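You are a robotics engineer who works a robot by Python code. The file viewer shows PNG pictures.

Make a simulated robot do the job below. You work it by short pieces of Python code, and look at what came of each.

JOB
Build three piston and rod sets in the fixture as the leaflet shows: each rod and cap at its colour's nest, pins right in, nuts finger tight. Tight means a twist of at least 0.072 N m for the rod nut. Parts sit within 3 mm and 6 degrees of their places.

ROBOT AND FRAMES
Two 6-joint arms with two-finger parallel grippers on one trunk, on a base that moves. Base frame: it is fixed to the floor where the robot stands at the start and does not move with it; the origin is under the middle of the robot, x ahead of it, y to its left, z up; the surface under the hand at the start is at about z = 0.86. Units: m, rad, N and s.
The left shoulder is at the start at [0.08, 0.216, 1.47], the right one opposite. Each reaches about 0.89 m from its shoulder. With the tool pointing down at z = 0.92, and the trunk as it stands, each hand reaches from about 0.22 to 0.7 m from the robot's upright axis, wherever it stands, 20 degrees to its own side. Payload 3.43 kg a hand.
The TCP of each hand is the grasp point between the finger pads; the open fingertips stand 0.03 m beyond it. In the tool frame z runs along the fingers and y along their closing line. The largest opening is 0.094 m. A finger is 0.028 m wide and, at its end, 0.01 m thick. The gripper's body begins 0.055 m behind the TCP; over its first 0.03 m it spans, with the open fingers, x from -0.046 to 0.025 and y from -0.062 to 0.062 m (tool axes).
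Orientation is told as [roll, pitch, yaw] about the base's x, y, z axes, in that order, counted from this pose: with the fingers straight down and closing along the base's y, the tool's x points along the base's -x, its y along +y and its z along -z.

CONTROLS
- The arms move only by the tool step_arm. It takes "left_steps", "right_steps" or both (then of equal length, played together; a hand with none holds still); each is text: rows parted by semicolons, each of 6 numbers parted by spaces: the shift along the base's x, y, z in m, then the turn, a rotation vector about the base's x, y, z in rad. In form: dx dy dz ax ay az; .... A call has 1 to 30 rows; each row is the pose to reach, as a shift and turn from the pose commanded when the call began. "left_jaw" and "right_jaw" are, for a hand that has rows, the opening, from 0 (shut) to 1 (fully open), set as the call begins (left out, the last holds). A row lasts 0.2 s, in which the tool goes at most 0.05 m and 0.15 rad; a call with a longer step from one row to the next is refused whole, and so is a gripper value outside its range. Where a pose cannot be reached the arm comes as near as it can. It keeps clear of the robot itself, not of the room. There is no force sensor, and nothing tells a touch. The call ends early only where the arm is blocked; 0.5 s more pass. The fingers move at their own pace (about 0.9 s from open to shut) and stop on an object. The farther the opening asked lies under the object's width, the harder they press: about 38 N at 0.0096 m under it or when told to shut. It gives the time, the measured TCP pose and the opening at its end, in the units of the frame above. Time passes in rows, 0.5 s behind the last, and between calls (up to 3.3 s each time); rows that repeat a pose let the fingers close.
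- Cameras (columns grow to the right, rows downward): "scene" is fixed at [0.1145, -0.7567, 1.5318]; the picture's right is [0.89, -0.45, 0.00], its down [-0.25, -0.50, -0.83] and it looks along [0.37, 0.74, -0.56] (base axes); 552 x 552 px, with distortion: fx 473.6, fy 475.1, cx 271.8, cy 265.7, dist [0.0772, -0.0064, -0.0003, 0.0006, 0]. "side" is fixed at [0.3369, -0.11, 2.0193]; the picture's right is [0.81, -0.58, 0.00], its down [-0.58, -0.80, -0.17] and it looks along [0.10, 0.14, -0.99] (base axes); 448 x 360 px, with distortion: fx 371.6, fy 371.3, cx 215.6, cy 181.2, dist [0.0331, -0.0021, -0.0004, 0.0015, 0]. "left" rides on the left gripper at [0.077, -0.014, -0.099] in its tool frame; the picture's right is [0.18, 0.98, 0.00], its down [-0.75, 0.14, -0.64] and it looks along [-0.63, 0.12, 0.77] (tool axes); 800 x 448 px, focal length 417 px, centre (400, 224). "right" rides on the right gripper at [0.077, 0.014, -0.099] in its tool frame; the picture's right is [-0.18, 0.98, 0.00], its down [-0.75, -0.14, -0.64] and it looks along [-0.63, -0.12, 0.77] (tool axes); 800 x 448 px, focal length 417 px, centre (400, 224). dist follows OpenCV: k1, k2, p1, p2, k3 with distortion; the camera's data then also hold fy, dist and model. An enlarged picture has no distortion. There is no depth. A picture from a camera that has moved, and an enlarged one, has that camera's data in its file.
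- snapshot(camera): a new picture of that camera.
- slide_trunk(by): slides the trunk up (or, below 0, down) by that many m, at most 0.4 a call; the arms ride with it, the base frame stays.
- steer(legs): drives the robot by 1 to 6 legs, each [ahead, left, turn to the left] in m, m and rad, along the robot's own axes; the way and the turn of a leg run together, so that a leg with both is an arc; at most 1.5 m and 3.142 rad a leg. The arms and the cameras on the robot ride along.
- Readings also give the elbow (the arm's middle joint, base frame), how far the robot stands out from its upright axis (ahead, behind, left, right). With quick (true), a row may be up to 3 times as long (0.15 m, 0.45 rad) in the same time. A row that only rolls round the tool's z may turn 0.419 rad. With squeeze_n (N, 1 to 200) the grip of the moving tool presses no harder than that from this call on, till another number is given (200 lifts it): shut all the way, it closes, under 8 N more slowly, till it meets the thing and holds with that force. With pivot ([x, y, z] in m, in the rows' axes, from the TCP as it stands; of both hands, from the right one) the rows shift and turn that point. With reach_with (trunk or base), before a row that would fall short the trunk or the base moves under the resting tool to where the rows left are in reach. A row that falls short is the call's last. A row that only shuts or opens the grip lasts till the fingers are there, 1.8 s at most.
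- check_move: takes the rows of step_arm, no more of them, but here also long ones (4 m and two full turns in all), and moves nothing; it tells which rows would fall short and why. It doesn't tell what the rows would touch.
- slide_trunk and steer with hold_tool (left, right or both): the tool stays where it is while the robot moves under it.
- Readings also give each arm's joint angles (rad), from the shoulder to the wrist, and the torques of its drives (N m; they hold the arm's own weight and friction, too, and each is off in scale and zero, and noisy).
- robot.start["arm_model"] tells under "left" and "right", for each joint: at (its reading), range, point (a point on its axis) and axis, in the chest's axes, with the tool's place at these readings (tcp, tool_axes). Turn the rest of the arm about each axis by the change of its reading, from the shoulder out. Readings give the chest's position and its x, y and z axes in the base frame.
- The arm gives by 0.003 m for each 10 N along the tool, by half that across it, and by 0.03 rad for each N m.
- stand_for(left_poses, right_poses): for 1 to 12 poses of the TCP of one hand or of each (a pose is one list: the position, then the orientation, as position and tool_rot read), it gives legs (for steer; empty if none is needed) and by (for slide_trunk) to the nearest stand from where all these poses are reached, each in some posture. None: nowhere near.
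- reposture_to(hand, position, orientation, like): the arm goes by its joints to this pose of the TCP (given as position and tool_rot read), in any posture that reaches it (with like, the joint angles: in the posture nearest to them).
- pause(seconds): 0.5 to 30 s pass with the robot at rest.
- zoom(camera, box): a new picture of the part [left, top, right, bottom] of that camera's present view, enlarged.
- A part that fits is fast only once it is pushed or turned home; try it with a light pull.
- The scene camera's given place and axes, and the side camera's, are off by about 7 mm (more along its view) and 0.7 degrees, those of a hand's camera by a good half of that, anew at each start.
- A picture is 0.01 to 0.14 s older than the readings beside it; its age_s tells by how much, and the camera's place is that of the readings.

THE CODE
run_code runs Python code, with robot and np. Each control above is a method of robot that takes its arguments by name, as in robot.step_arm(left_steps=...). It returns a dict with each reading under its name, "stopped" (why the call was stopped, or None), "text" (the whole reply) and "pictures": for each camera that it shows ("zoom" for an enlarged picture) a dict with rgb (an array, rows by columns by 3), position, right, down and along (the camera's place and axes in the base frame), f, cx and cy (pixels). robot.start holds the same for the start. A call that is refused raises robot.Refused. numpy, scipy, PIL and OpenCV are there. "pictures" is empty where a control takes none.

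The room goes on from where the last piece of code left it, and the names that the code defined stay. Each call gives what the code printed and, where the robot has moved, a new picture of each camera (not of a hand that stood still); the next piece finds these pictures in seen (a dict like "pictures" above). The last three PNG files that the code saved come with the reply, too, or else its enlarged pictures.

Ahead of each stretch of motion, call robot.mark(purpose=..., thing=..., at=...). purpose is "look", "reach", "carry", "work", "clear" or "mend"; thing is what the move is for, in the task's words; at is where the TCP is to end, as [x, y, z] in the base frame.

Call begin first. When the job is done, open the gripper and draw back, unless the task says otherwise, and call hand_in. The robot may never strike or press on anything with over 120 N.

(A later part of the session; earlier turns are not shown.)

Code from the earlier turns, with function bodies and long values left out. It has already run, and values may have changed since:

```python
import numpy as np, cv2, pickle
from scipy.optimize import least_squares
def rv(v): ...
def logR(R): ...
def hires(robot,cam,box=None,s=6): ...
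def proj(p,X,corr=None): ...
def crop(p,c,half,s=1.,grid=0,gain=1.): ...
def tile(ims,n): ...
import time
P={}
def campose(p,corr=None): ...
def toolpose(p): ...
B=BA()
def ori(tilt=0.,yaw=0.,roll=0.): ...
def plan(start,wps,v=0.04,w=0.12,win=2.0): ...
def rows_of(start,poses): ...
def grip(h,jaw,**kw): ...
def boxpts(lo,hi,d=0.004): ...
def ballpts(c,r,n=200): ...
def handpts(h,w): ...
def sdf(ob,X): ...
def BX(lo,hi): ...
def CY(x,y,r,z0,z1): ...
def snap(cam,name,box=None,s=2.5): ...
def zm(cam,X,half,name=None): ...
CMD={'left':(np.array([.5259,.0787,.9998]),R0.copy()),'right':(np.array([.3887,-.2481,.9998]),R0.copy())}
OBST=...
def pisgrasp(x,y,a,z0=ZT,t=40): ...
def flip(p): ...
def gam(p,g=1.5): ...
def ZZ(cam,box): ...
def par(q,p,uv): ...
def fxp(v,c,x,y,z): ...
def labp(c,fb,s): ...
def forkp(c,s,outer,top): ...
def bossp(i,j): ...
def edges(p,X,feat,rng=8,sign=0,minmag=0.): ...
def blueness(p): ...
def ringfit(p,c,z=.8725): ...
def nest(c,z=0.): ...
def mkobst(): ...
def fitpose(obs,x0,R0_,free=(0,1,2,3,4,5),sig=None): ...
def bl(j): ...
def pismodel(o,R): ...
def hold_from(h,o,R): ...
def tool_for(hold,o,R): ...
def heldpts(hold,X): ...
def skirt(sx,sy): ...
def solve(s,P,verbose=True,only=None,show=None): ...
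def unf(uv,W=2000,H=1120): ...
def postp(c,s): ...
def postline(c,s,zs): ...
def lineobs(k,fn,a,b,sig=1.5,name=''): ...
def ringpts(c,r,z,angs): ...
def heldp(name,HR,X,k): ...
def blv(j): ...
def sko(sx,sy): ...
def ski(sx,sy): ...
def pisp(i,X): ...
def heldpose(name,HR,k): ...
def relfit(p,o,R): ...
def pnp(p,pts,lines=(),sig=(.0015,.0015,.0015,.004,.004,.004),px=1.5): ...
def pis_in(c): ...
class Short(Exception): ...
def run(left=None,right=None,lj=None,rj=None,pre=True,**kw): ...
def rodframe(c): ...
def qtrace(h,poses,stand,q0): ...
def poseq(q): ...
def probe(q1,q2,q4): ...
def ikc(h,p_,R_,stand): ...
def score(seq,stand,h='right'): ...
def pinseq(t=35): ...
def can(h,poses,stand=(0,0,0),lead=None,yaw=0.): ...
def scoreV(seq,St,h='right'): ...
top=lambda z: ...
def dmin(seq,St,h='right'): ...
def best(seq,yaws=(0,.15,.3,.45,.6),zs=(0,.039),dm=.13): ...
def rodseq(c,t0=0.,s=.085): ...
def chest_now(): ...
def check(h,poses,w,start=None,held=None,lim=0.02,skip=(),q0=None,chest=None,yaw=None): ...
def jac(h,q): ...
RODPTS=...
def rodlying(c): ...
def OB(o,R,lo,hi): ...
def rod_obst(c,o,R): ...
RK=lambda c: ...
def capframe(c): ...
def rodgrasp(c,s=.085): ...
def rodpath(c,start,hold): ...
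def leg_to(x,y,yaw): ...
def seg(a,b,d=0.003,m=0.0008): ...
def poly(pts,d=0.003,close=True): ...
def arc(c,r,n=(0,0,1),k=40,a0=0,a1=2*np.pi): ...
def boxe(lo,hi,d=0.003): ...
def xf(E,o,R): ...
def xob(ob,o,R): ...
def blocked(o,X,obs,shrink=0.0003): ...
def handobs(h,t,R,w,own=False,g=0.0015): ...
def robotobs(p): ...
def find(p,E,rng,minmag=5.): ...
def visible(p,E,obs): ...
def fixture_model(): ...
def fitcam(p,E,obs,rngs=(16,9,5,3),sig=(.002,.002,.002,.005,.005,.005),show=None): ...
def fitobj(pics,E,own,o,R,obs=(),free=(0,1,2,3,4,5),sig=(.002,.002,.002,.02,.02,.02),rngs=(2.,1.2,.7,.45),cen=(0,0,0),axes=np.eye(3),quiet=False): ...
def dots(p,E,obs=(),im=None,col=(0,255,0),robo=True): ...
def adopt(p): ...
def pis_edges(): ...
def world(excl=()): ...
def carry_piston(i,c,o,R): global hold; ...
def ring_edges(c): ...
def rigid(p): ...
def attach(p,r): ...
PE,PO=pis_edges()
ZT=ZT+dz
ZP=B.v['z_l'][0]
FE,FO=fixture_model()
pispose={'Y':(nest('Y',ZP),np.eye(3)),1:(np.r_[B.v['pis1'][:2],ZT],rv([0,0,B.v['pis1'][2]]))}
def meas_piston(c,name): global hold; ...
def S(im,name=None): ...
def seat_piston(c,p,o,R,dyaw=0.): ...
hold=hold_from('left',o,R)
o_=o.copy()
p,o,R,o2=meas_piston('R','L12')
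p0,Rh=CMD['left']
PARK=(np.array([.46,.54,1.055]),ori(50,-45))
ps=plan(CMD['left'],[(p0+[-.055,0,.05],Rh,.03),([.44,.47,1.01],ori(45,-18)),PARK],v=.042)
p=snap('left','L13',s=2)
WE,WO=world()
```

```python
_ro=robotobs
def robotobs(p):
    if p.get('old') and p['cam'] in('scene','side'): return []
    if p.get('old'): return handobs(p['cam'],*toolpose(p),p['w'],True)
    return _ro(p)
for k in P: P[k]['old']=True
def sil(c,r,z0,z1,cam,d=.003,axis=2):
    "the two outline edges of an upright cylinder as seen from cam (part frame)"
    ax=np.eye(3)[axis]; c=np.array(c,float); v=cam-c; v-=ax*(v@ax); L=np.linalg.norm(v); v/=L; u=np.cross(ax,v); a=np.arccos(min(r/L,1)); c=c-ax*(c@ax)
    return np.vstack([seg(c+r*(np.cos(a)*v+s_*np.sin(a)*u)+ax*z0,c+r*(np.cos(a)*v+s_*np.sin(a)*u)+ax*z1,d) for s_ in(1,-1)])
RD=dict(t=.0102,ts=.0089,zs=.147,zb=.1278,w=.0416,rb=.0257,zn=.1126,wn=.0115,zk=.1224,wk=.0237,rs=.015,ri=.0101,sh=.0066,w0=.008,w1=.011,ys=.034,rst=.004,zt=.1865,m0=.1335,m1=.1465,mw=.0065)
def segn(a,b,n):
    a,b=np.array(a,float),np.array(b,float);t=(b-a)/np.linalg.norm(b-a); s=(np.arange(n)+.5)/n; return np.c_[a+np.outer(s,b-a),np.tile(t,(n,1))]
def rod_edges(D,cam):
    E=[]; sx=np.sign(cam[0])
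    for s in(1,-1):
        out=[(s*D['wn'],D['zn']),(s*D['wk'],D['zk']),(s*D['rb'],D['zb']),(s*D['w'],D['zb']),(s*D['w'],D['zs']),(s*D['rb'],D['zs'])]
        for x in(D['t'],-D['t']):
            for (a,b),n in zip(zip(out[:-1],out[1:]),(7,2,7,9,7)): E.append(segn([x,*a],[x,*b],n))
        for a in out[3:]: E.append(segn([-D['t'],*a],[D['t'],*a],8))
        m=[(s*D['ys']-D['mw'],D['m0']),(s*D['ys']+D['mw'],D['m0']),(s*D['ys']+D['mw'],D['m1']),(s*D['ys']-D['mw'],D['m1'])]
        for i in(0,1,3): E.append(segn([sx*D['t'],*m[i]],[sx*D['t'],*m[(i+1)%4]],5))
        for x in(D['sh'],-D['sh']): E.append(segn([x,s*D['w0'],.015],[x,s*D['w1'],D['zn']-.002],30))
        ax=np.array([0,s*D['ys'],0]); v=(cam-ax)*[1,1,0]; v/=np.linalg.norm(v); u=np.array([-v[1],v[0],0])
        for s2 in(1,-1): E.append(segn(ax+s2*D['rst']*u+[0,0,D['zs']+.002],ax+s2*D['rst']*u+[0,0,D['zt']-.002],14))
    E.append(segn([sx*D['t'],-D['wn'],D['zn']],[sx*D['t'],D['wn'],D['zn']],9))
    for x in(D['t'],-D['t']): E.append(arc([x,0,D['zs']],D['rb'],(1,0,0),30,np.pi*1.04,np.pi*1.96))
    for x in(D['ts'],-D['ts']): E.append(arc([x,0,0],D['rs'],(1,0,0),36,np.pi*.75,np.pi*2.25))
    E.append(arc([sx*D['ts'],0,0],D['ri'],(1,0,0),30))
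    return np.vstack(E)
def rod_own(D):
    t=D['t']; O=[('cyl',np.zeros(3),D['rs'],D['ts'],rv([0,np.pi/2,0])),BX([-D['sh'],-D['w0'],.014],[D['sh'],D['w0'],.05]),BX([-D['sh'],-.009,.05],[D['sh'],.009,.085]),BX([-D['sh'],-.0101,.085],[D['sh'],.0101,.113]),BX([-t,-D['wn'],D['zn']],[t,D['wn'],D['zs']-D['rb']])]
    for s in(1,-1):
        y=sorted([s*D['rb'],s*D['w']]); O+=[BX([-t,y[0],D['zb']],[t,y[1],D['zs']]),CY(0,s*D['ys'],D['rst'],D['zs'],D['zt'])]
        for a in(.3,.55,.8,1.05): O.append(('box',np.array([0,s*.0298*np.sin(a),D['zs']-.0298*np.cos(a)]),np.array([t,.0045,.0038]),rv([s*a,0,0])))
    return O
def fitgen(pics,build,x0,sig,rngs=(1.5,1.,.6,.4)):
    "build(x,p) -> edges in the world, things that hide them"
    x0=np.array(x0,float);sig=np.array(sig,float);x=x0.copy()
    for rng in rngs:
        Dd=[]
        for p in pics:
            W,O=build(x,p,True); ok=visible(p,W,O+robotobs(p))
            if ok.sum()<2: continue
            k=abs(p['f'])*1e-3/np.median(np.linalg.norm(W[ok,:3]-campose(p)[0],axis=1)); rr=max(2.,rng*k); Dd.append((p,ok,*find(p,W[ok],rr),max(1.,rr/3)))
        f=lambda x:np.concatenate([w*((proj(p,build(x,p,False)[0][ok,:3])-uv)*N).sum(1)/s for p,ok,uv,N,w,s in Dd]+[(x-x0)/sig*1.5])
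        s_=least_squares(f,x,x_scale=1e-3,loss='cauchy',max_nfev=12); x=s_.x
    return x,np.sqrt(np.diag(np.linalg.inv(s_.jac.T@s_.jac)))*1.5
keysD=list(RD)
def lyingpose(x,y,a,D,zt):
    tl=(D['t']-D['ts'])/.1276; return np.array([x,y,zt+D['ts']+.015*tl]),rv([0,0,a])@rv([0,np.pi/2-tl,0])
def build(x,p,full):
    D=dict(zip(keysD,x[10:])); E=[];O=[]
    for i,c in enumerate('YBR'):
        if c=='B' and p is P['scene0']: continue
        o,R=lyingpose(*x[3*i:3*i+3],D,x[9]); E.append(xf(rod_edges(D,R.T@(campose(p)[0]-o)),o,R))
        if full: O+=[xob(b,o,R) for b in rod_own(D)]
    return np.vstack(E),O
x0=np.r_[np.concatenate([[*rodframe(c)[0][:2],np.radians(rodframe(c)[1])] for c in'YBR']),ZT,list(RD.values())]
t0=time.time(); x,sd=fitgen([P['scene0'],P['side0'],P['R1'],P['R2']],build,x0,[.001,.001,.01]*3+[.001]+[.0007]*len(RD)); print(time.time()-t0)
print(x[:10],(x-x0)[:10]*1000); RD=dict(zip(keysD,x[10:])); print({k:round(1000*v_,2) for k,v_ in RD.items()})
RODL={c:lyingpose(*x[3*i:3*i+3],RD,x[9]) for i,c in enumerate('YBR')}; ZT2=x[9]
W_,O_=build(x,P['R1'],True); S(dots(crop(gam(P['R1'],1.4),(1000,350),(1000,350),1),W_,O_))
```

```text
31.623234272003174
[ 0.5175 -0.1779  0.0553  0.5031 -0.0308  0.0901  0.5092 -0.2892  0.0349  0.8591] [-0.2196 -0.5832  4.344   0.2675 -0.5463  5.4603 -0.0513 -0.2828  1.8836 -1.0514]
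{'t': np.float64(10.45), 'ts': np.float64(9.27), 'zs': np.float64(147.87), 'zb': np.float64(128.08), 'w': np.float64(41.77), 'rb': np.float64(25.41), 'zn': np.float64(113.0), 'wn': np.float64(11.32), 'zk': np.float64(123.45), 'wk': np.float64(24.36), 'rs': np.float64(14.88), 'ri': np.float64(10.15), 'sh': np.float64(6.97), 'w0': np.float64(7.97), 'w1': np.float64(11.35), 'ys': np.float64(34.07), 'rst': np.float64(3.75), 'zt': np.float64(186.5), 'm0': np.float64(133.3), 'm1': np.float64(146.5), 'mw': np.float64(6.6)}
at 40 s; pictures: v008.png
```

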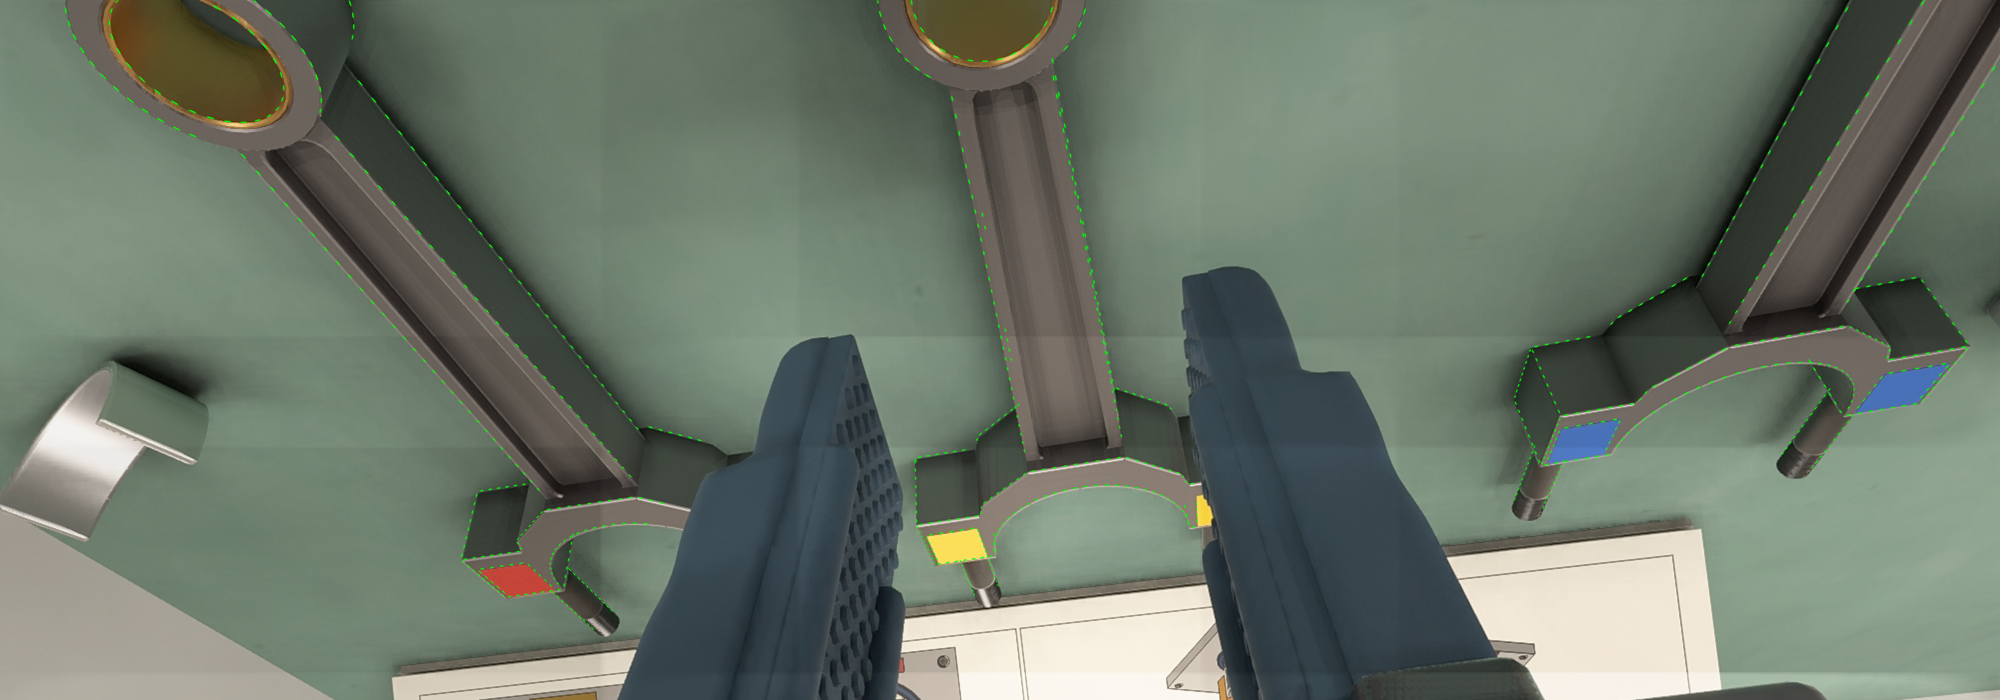

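```python
def lips(x):
    xf0,xf1,xb0,xb1,yi,yo0,yo1,h=x; zt=B.v['fork'][4]; bx=[]
    for c in'YBR':
        o=fxp(B.v,c,0,0,0)
        for s in(1,-1):
            for (xa,xb,ya,yb) in((xf0,xf1,yi,yo0),(xb0,xb1,yi,yo0),(xf0,xb1,yo0,yo1)):
                y=sorted([s*ya,s*yb]); bx.append((o+[xa,y[0],zt],o+[xb,y[1],zt+h]))
    return bx
def boxn(lo,hi,ns):
    out=[]
    for ax in range(3):
        o=[i for i in range(3) if i!=ax]
        for u in(lo,hi):
            for v_ in(lo,hi):
                a=np.zeros(3);a[o[0]]=u[o[0]];a[o[1]]=v_[o[1]];b=a.copy();a[ax]=lo[ax];b[ax]=hi[ax]
                if ns[ax]: out.append(segn(a,b,ns[ax]))
    return np.vstack(out)
FOb=[b for b in FO if b[2][2]>.003]
def build(x,p,full):
    bx=lips(x); return np.vstack([boxn(lo,hi,(0,5,0) if i%3<2 else (8,0,0)) for i,(lo,hi) in enumerate(bx)]),(FOb+[BX(lo,hi) for lo,hi in bx] if full else [])
P['L13']['old']=True
LP,sd=fitgen([P['side1'],P['scene1'],P['left0'],P['L13']],build,[-.014,-.011,.0118,.0148,.0302,.0428,.046,.0045],[.0007]*8,rngs=(1.,.6,.4)); print((LP*1000).round(2),(sd*1000).round(2))
W_,O_=build(LP,None,True)
a=crop(P['scene1'],(350,300),(130,90),6); b=crop(P['side1'],(520,630),(130,90),6)
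S(tile([dots(a,W_,O_)[:,:],],1)); S(dots(crop(P['side1'],(540,650),(100,110),6),W_,O_))
```

```text
[-13.68 -10.7   11.56  14.53  30.2   42.87  46.28   4.52] [0.08 0.17 0.09 0.26 0.7  0.1  0.07 0.06]
at 40 s; pictures: v009.png, v010.png
```

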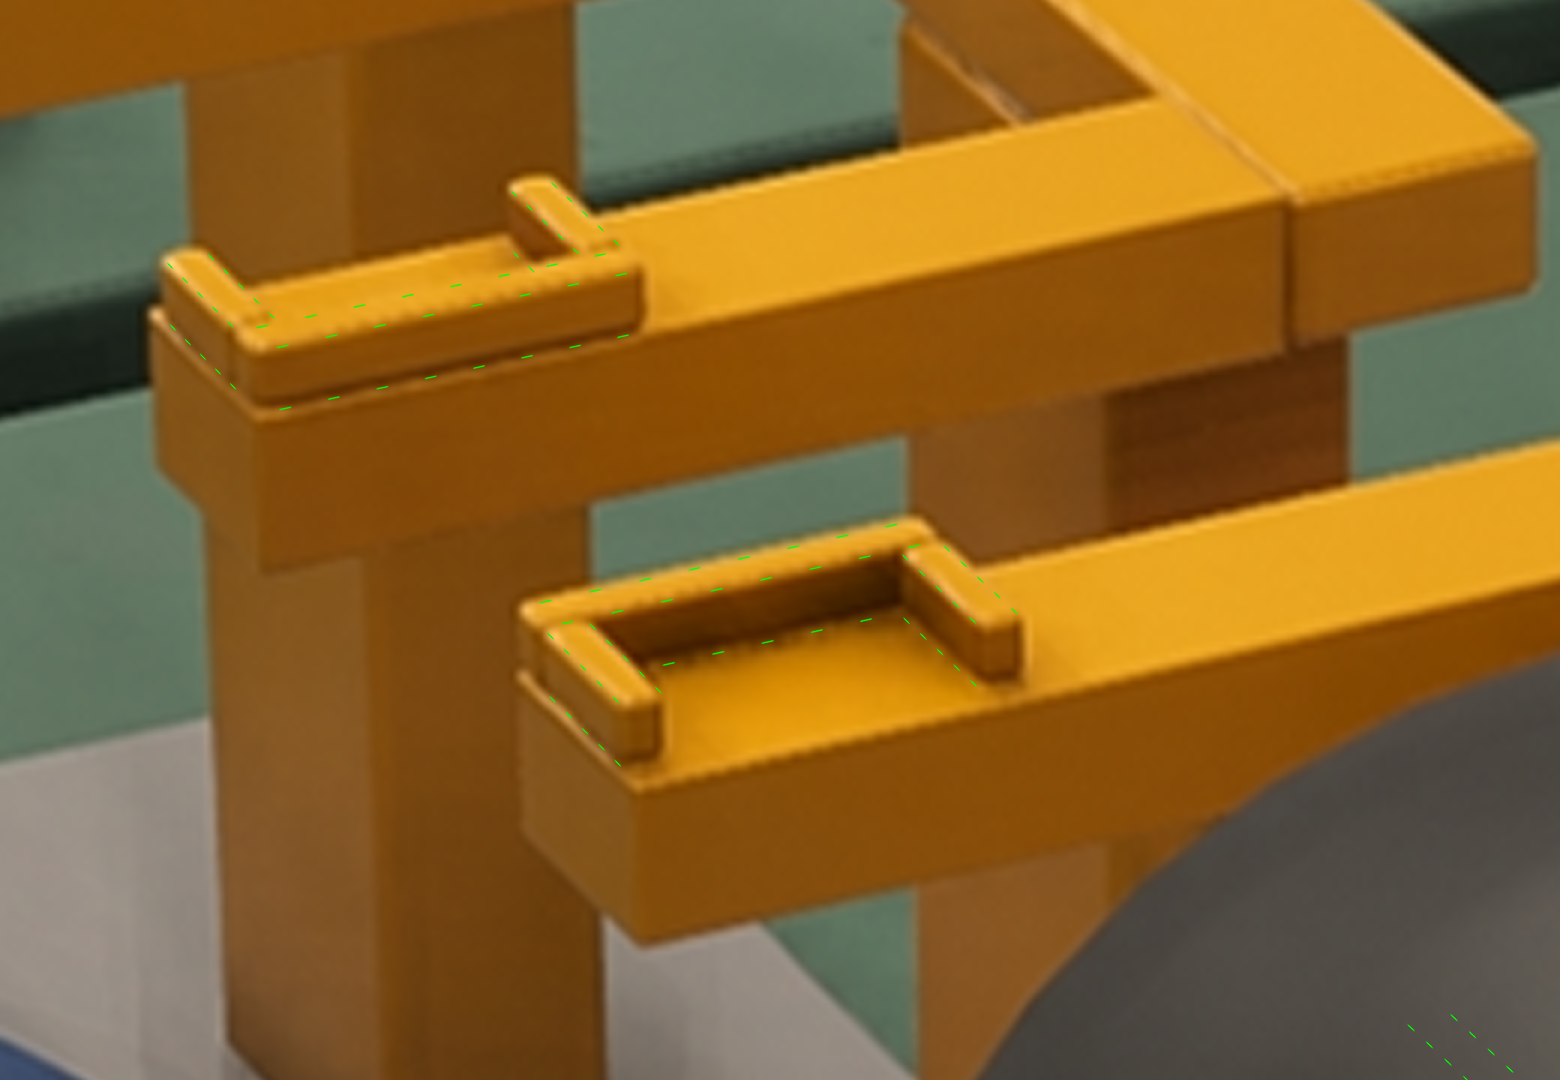

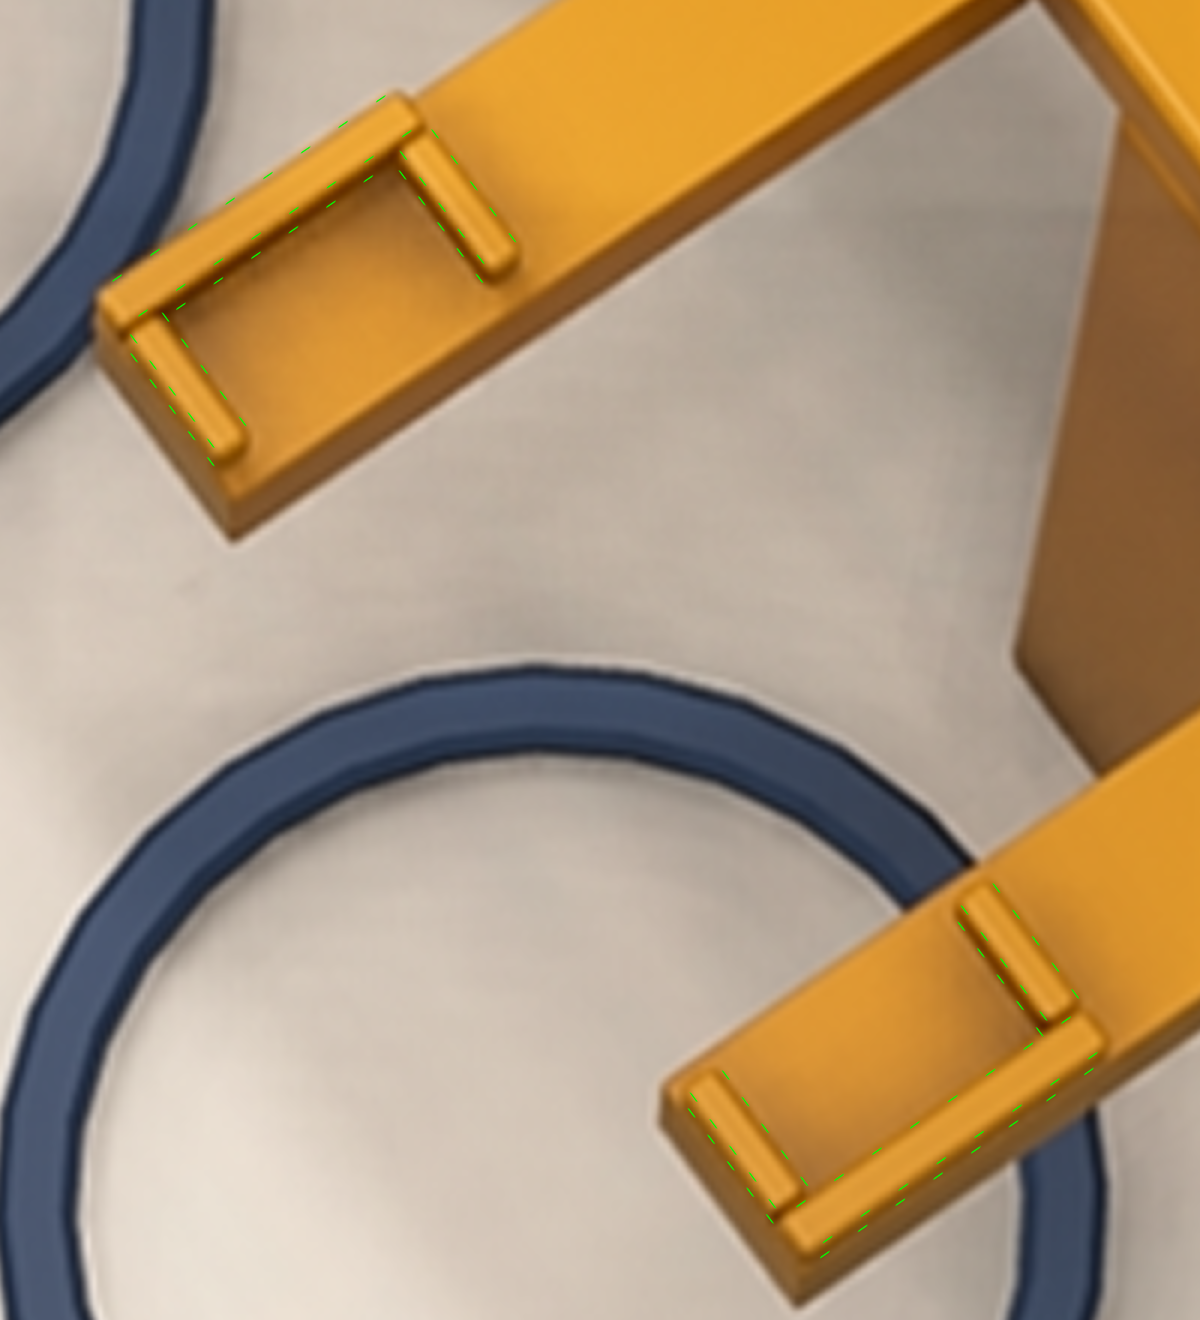

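```python
ZT=.8597; mkobst()
OBST['tray']=BX([.33,-.314,ZT],[.4135,-.016,.867])
for c in'YBR':
    x,y,_=nest(c); f=B.v['fork']
    OBST['post'+c]=BX([.5925,y-.0175,ZP],[.612,y+.0175,f[3]]); OBST['bar'+c]=BX([.5925,y-.0465,f[3]],[.612,y+.0465,f[4]])
    OBST['forkL'+c]=BX([.5153,y+.0282,f[3]],[.5925,y+.0465,f[4]+.0045]); OBST['forkR'+c]=BX([.5153,y-.0465,f[3]],[.5925,y-.0282,f[4]+.0045])
    rod_obst(c,*RODL[c]); o,a=capframe(c); OBST['cap'+c]=OB(o,rv([0,0,np.radians(a)]),[-.0105,-.042,0],[.0105,.042,.033])
for i,y in enumerate((-.0505,-.1005,-.1505)): OBST['pin%d'%i]=('cyl',np.array([.373,y,.877]),.0095,.028,rv([0,np.pi/2,0]))
for i in range(1,7): x,y,_=B.v['n%d'%i]; OBST['nut%d'%i]=CY(x,y,.0076,.867,.88)
FO=FOb+[BX(lo,hi) for lo,hi in lips(LP)]
FE=np.vstack([FE]+[boxn(lo,hi,(0,4,0) if i%3<2 else (7,0,0)) for i,(lo,hi) in enumerate(lips(LP))])
RO=rod_own(RD); rodpose=dict(RODL)
def world(excl=(),p=None):
    E=[FE];O=list(FO)
    for k,(o,R) in pispose.items():
        if k in excl: continue
        E.append(xf(PE,o,R)); O+=[xob(b,o,R) for b in PO]
    for k,(o,R) in rodpose.items():
        if 'rod'+k in excl: continue
        if p is not None: E.append(xf(rod_edges(RD,R.T@(campose(p)[0]-o)),o,R))
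        O+=[xob(b,o,R) for b in RO]
    return np.vstack(E),O
def rodgrasp(c,s=.088):
    o,R=RODL[c]; a=np.degrees(np.arctan2(R[1,2],R[0,2])); t=o+R@[0,0,s]; t[2]=ZT+.003+.03; return t,ori(0,a)
CMD['right']=toolpose(P['R2'])
g,Rg=rodgrasp('Y'); ps=plan(CMD['right'],[(g+[-.004,0,.03],ori(3,3)),(g,Rg,.018)],v=.035); check('right',ps,.042)
robot.mark(purpose='reach',thing='yellow rod',at=g.tolist())
run(right=ps,left=[CMD['left']],lj=0.); r=grip('right',0.)
def fitrod(pics,o,R,obs=(),**kw):
    cen=kw.pop('cen',(0,0,.09)); rngs=kw.pop('rngs',(2.5,1.5,1.,.6,.4)); sig=np.array(kw.pop('sig',(.002,.002,.002,.02,.02,.02))); c0=o+R@np.array(cen)
    def pose(x): Q=rv(x[3:])@R; return c0+x[:3]-Q@np.array(cen),Q
    E0={id(p):rod_edges(RD,R.T@(campose(p)[0]-o)) for p in pics}
    def build(x,p,full):
        oo,Q=pose(x); return xf(E0[id(p)],oo,Q),(list(obs)+[xob(b,oo,Q) for b in RO] if full else [])
    x,sd=fitgen(pics,build,np.zeros(6),sig,rngs); print('rod shift',(1000*x).round(2),'sd',(1000*sd).round(2)); return pose(x)
def rdots(p,o,R,obs=(),im=None): return dots(p,xf(rod_edges(RD,R.T@(campose(p)[0]-o)),o,R),list(obs)+[xob(b,o,R) for b in RO],im=im)
p=snap('right','R3',s=1.5); WE,WO=world(['rodY'],p); fitcam(p,WE,WO+[xob(b,*RODL['Y']) for b in RO])
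o,R=fitrod([p],*RODL['Y'],obs=WO); S(rdots(gam(p,1.3),o,R,WO))
```

```text
6 rows; ik err 0.0000 margin 0.08 maxdq 0.27 q [ 0.34  0.95  0.    0.82 -0.   -1.77 -0.14] | finger-table 3.0@6, finger-rodMY 10.4@5, finger-rodBY 17.9@6
left t 41.3 cmd [0.46  0.54  1.055] err mm [ 0.6 -1.  -0.1] mrad [-1.  -3.7 -0.3] w 0.0 q [ 0.38  0.89  0.    1.23  0.89 -1.8  -1.05] tq [-0.99 22.07  3.06  7.22  0.56  0.64 -0.07]
right t 41.3 cmd [ 0.6054 -0.1731  0.8927] err mm [-0.9 -0.6 -0.8] mrad [-0.9 -1.1  3.7] w 0.0424 q [ 0.34  0.94  0.    0.84 -0.   -1.78 -0.14] tq [ 0.12 21.2  -0.08  5.32 -0.05  0.08  0.06]
right t 42.8 cmd [ 0.6054 -0.1731  0.8927] err mm [-1.2 -0.7 -1.3] mrad [-0.9 -1.1  3.7] w 0.0213 q [ 0.34  0.94  0.    0.85 -0.   -1.78 -0.14] tq [ 0.76 20.7  -0.08  5.62 -0.15 -0.63  0.04]
fitcam n 300 med 0.31 true-read [ 0.9  0.3  1.3 -1.9  2.4 -2.1] true-cmd [-0.5  0.2 -0.1 -3.6  1.3  0.1] sd [0.1 0.2 0.1 1.2 2.1 1.1]
rod shift [  2.59   0.55  -3.4    0.4  -42.52  12.8 ] sd [ 1.06  0.25  0.92 12.71 25.42  6.14]
at 43 s; pictures: scene, right, left, side, v011.png
```

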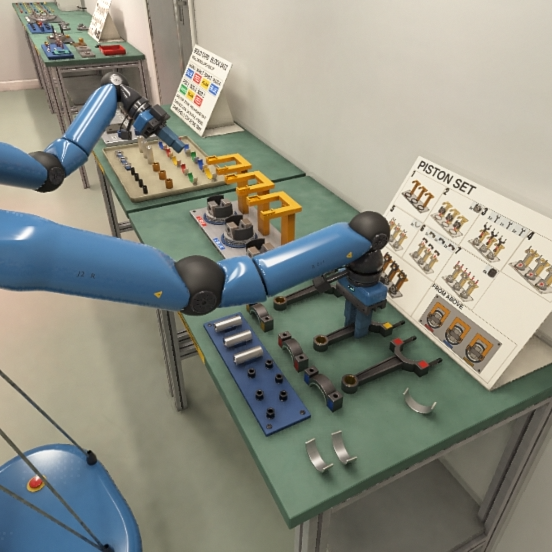

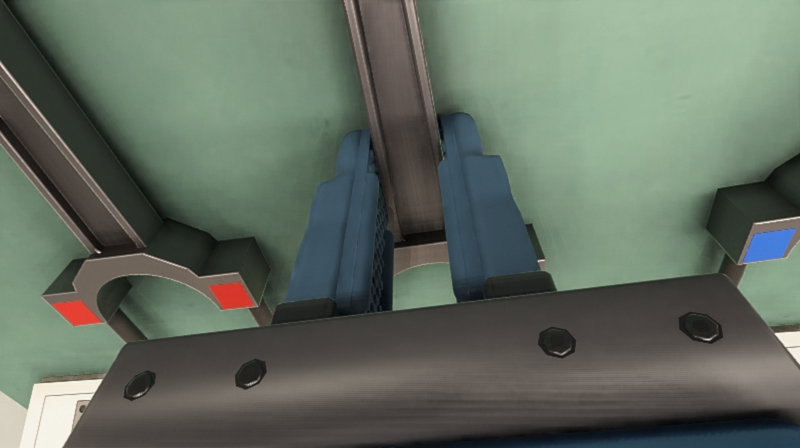

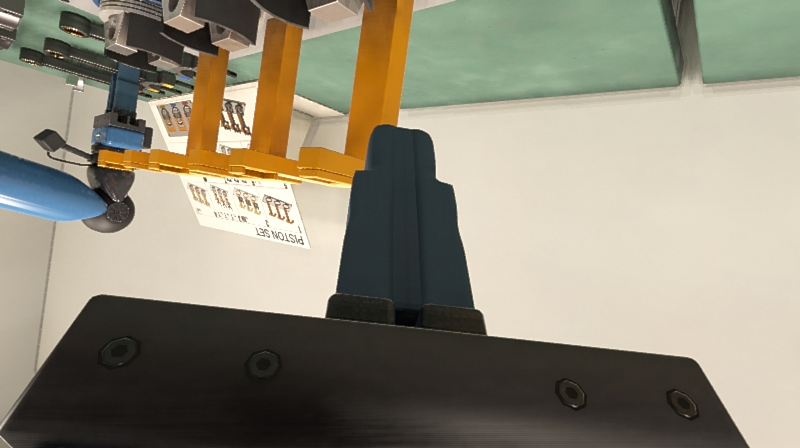

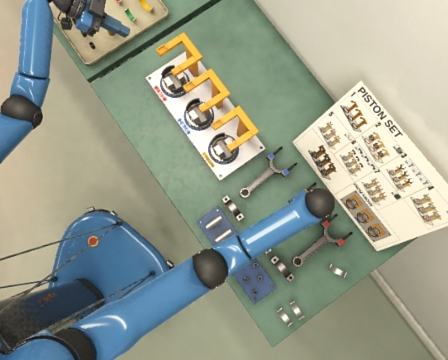

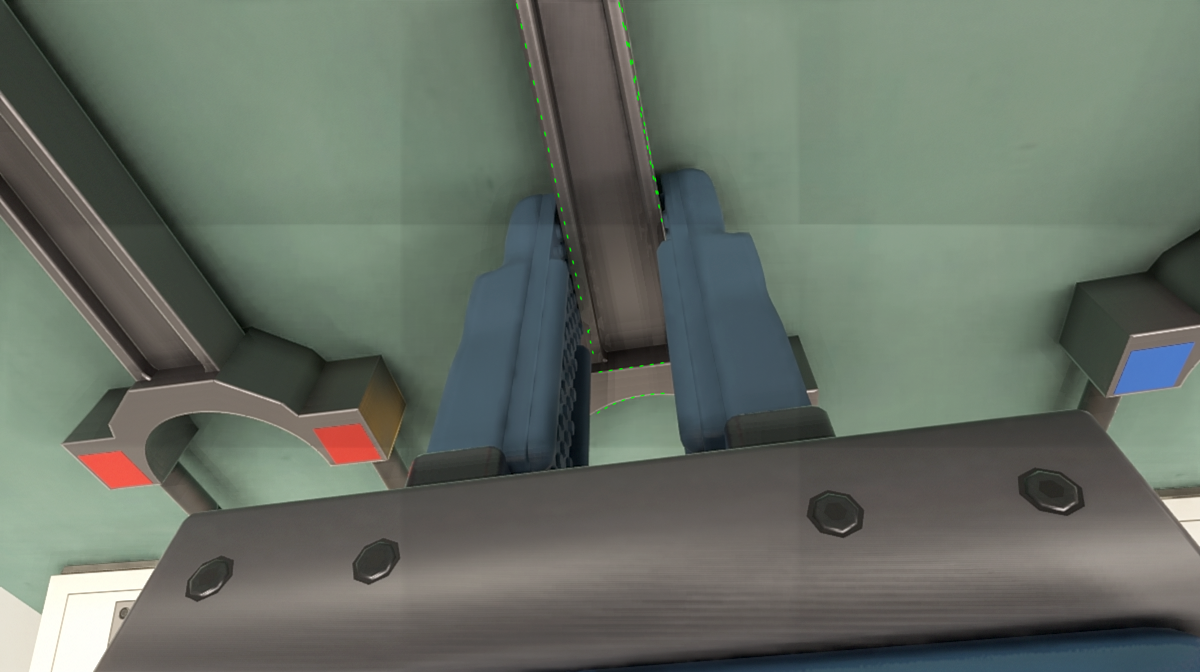

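```python
adopt(p); hold=hold_from('right',*RODL['Y']); print(hold[0])
ZROD=B.v['fork'][4]-RD['zb']; print(ZROD,ZP+.0302)
def rodpath(c,start,hold):
    g_,Rg_=start; hv=tool_for(hold,nest(c,ZROD+.037),np.eye(3)); y=hv[0][1]
    w=[(g_+[0,0,.03],rv([0,-.05,0])@Rg_,.025),([.515,min(g_[1]+.11,-.02),.985],ori(44,1)),([.445,.065,1.027],ori(84))]
    if y>.2: w.append(([.44,y-.035,1.03],hv[1]))
    return w+[([.46,y,hv[0][2]+.001],hv[1],.035),(*hv,.022)]
w_=rodpath('Y',CMD['right'],hold); ps=plan(CMD['right'],w_,v=.045,w=.13)
check('right',ps,.0213,held=heldpts(hold,RODPTS),skip=RK('Y')); print(robot.check_move(right_steps=rows_of(CMD['right'],ps))['text'])
```

```text
[ 0.0874 -0.0001  0.0242]
0.9042251956525267 0.9037259571291449
18 rows; ik err 0.0000 margin 0.13 maxdq 0.23 q [-0.38  0.21  0.    1.88 -0.96 -0.8   0.79] | held-table 1.0@1, held-pisY 2.9@15, finger-table 5.0@1, finger-forkLY 6.6@18, finger-forkRY 6.8@17, held-capY 8.2@7, held-forkRY 10.1@12, held-capR 11.9@5, held-leaflet 16.7@1, held-forkLY 17.7@17
every row is in reach
at 43 s; pictures: scene, side
```

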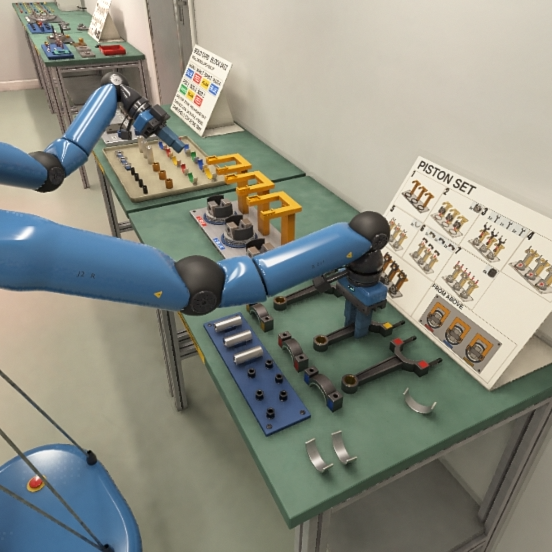

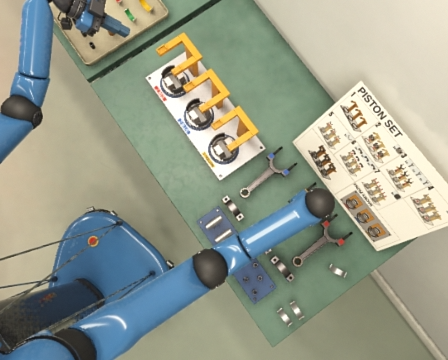

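```python
def rodpath(c,start,hold,xstop=None):
    g_,Rg_=start; hv=tool_for(hold,nest(c,ZROD+.038),np.eye(3)); y=hv[0][1]
    w=[(g_+[0,0,.035],rv([0,-.06,0])@Rg_,.025),([.515,min(g_[1]+.11,-.02),.998],ori(44,1)),([.44,.065,1.036],ori(84))]
    if y>.2: w.append(([.435,y-.035,1.038],hv[1]))
    w.append(([.452,y,hv[0][2]+.004],hv[1],.035))
    return w+[(hv[0] if xstop is None else np.r_[xstop,y,hv[0][2]+.001],hv[1],.022)]
ps=plan(CMD['right'],rodpath('Y',CMD['right'],hold,.475),v=.045,w=.13)
check('right',ps,.0213,held=heldpts(hold,RODPTS),skip=RK('Y'))
for k in RK('Y'): OBST.pop(k)
rodpose.pop('Y')
robot.mark(purpose='carry',thing='yellow rod',at=tool_for(hold,nest('Y',ZROD),np.eye(3))[0].tolist())
run(right=ps)
def leftview(name=None,box=(60,0,400,260),s=4):
    p=snap('left',name or 'Lv',list(box),s); WE,WO=world(p=p); fitcam(p,WE,WO+HELDOBS(),rngs=(9,5,3,2)); return p
def HELDOBS(): 
    t,Rt=CMD['right']; return [xob(b,t+Rt@hold[0],Rt@hold[1]) for b in RO]
def meas_rod(c):
    t,Rt=CMD['right']; o,R=t+Rt@hold[0],Rt@hold[1]
    pl=leftview(); sc=hires(robot,'scene',[215,150,320,290],6); WE,WO=world()
    o,R=fitrod([pl,sc],o,R,obs=WO,sig=(.003,.003,.003,.03,.03,.03),rngs=(4,2.5,1.5,1.,.6,.4))
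    print('small end - seat',(1000*(o-nest(c,ZROD))).round(1),'boss foot',(1000*(o+R@[0,0,RD['zb']]-nest(c,ZROD+RD['zb']))).round(1),'turn deg',np.degrees(logR(R)).round(2))
    a=rdots(flip(pl),o,R,WO); b=rdots(gam(sc,1.2),o,R,WO); S(tile([a,b],2)[:,:a.shape[1]+b.shape[1]]); return o,R
o,R=meas_rod('Y')
```

```text
17 rows; ik err 0.0000 margin 0.12 maxdq 0.24 q [-0.43  0.15  0.    1.97 -0.99 -0.85  0.79] | held-table 1.0@1, finger-table 5.0@1, held-pisY 5.6@17, finger-forkLY 12.2@17, finger-forkRY 12.4@17, held-capY 13.1@8, held-leaflet 16.7@1, held-capR 16.7@5, held-forkRY 17.8@12
right t 46.7 cmd [0.475  0.12   1.0309] err mm [ 0.3 -1.1  0.4] mrad [ 0.4 -2.   4.6] w 0.0213 q [-0.42  0.14  0.    1.98 -0.98 -0.85  0.79] tq [ 0.67 13.32 -0.07  7.8  -1.3   1.72  0.06]
fitcam n 1571 med 0.64 true-read [-0.9  2.3 -0.2 -0.1 -1.   0.5] true-cmd [ 0.   1.  -0.3 -1.3 -4.8  0.7] sd [0.1 0.1 0.  0.1 0.4 0.2]
rod shift [-0.16 -0.35 -1.58  0.08  8.49  0.18] sd [0.03 0.09 0.05 0.96 0.45 1.13]
small end - seat [-32.4  -0.3  37.4] boss foot [-31.4  -0.4  37.4] turn deg [0.   0.49 0.01]
at 47 s; pictures: scene, right, side, v012.png
```

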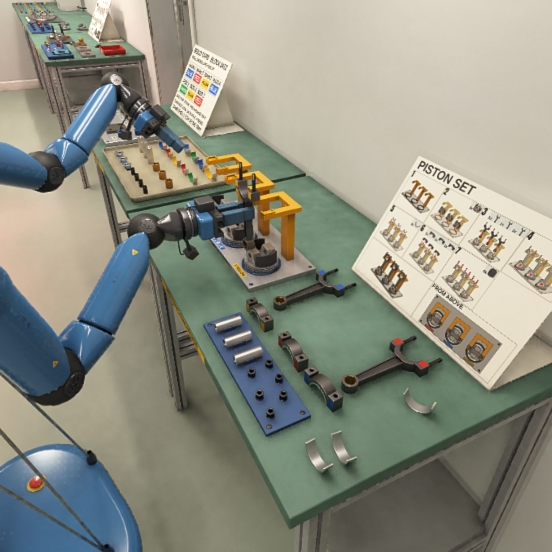

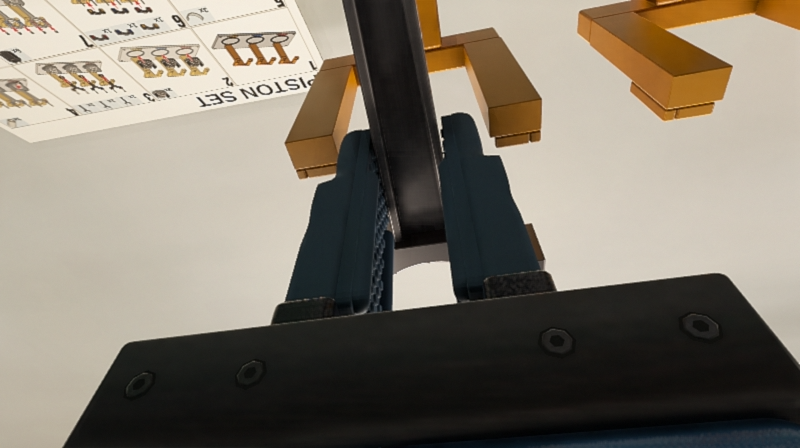

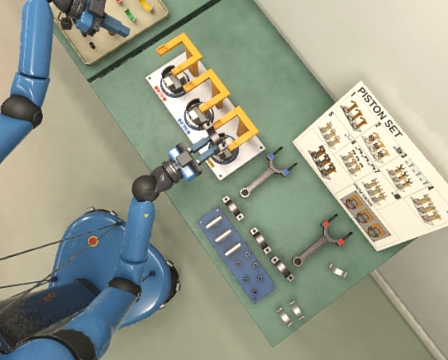

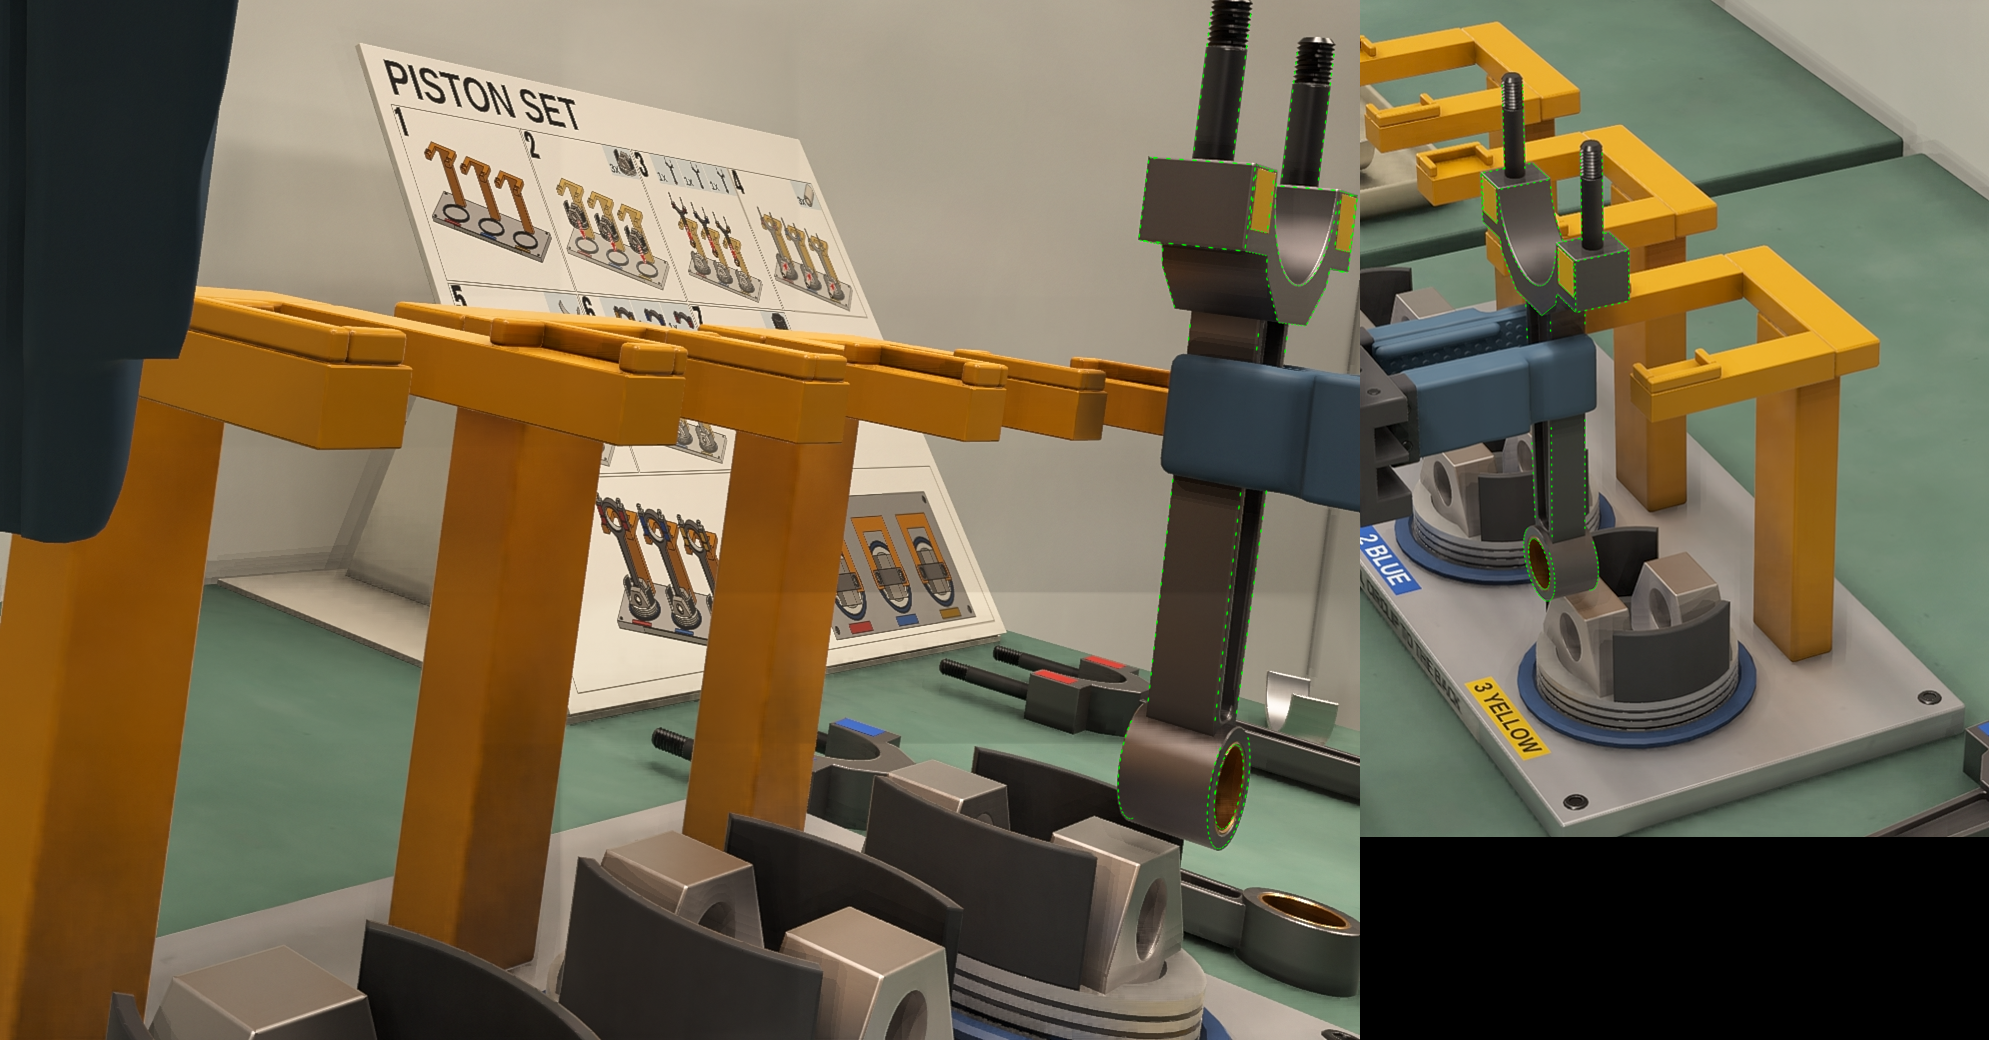

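```python
hold=hold_from('right',o,R)
hv=tool_for(hold,nest('Y',ZROD+.034),np.eye(3))
ps=plan(CMD['right'],[(hv[0]+[-.004,0,.003],hv[1]),(*hv,.006)],v=.016,win=1.5); check('right',ps,.0213,held=heldpts(hold,RODPTS),lim=.01)
run(right=ps)
def meas_rod(c,show=True):
    t,Rt=CMD['right']; o,R=t+Rt@hold[0],Rt@hold[1]
    pl=leftview(); sc=hires(robot,'scene',{'Y':[235,160,325,290],'B':[205,135,295,262],'R':[185,118,275,240]}[c],6); WE,WO=world()
    o,R=fitrod([pl,sc],o,R,obs=WO,sig=(.003,.003,.003,.02,.02,.02),rngs=(3,2,1.2,.7,.4))
    # own camera: the fork against the shank
    pr=snap('right','Rv',[200,0,760,290],2); fitcam(pr,FE,WO+[xob(b,o,R) for b in RO]); o3,R3=fitrod([pl,sc,pr],o,R,obs=WO,rngs=(1.2,.7,.4))
    for o_,R_ in((o,R),(o3,R3)): print('small end - seat',(1000*(o_-nest(c,ZROD))).round(1),'boss foot',(1000*(o_+R_@[0,0,RD['zb']]-nest(c,ZROD+RD['zb']))).round(1),'turn deg',np.degrees(logR(R_)).round(2))
    if show:
        f=flip(pl); a=crop(f,proj(f,o3+[0,0,.08]),(330,500),.84); a=rdots(a,o3,R3,WO); b=rdots(gam(sc,1.2),o3,R3,WO); c_=rdots(flip(gam(pr,1.3)),o3,R3,WO); c_=cv2.resize(c_,None,fx=.75,fy=.75)
        h=max(a.shape[0],b.shape[0]); S(np.hstack([np.pad(i,((0,h-i.shape[0]),(0,0),(0,0))) for i in(a,b,c_)]))
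    return o3,R3
o,R=meas_rod('Y')
o2,R2=fitobj([P['Lv'],zm('scene',nest('Y',.9),.06)],PE,PO,*pispose['Y'],obs=FO+HELDOBS(),free=(0,1,5),cen=(0,0,.04)); print('piston',(1000*(o2-nest('Y',ZP))).round(2),np.degrees(logR(R2)))
```

```text
4 rows; ik err 0.0000 margin 0.61 maxdq 0.04 q [-0.38  0.21  0.    1.88 -0.98 -0.79  0.81] | held-pisY 0.6@4, finger-forkLY 6.2@4, finger-forkRY 7.0@2
right t 47.7 cmd [0.5067 0.1204 1.0273] err mm [ 0.1  0.1 -1.2] mrad [ 3.6 -0.8  4.7] w 0.0213 q [-0.38  0.2   0.    1.88 -0.98 -0.79  0.81] tq [ 0.22 14.16 -0.03  8.23 -1.18  1.66  0.08]
fitcam n 1477 med 0.70 true-read [-0.9  2.5 -0.2 -0.2 -1.   0.6] true-cmd [ 0.2  1.  -0.3 -1.3 -4.8  0.8] sd [0.1 0.1 0.1 0.1 0.5 0.3]
rod shift [-0.06  0.84 -0.5   5.84 -3.16 -0.69] sd [0.03 0.08 0.04 0.9  0.46 1.17]
fitcam n 259 med 0.56 true-read [ 0.9 -0.  -0.3  0.2  4.8 -3.3] true-cmd [ 0.1  0.3 -2.   4.   3.7  1.3] sd [0.1 0.1 0.1 0.9 1.  1.3]
rod shift [-0.01  0.05 -0.    0.34  0.09  0.02] sd [0.03 0.04 0.04 0.79 0.45 1.16]
small end - seat [ 0.2  1.4 33.5] boss foot [-0.2  0.6 33.5] turn deg [ 0.33 -0.18 -0.04]
small end - seat [ 0.2  1.4 33.5] boss foot [-0.2  0.7 33.5] turn deg [ 0.35 -0.18 -0.04]
fitobj n [186, 192] shift [-0.2  -0.33 14.82] sd [0.07 0.14 6.94]
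piston [-0.2  -0.31  0.  ] [0.     0.     0.8489]
at 48 s; pictures: scene, right, side, v013.png
```

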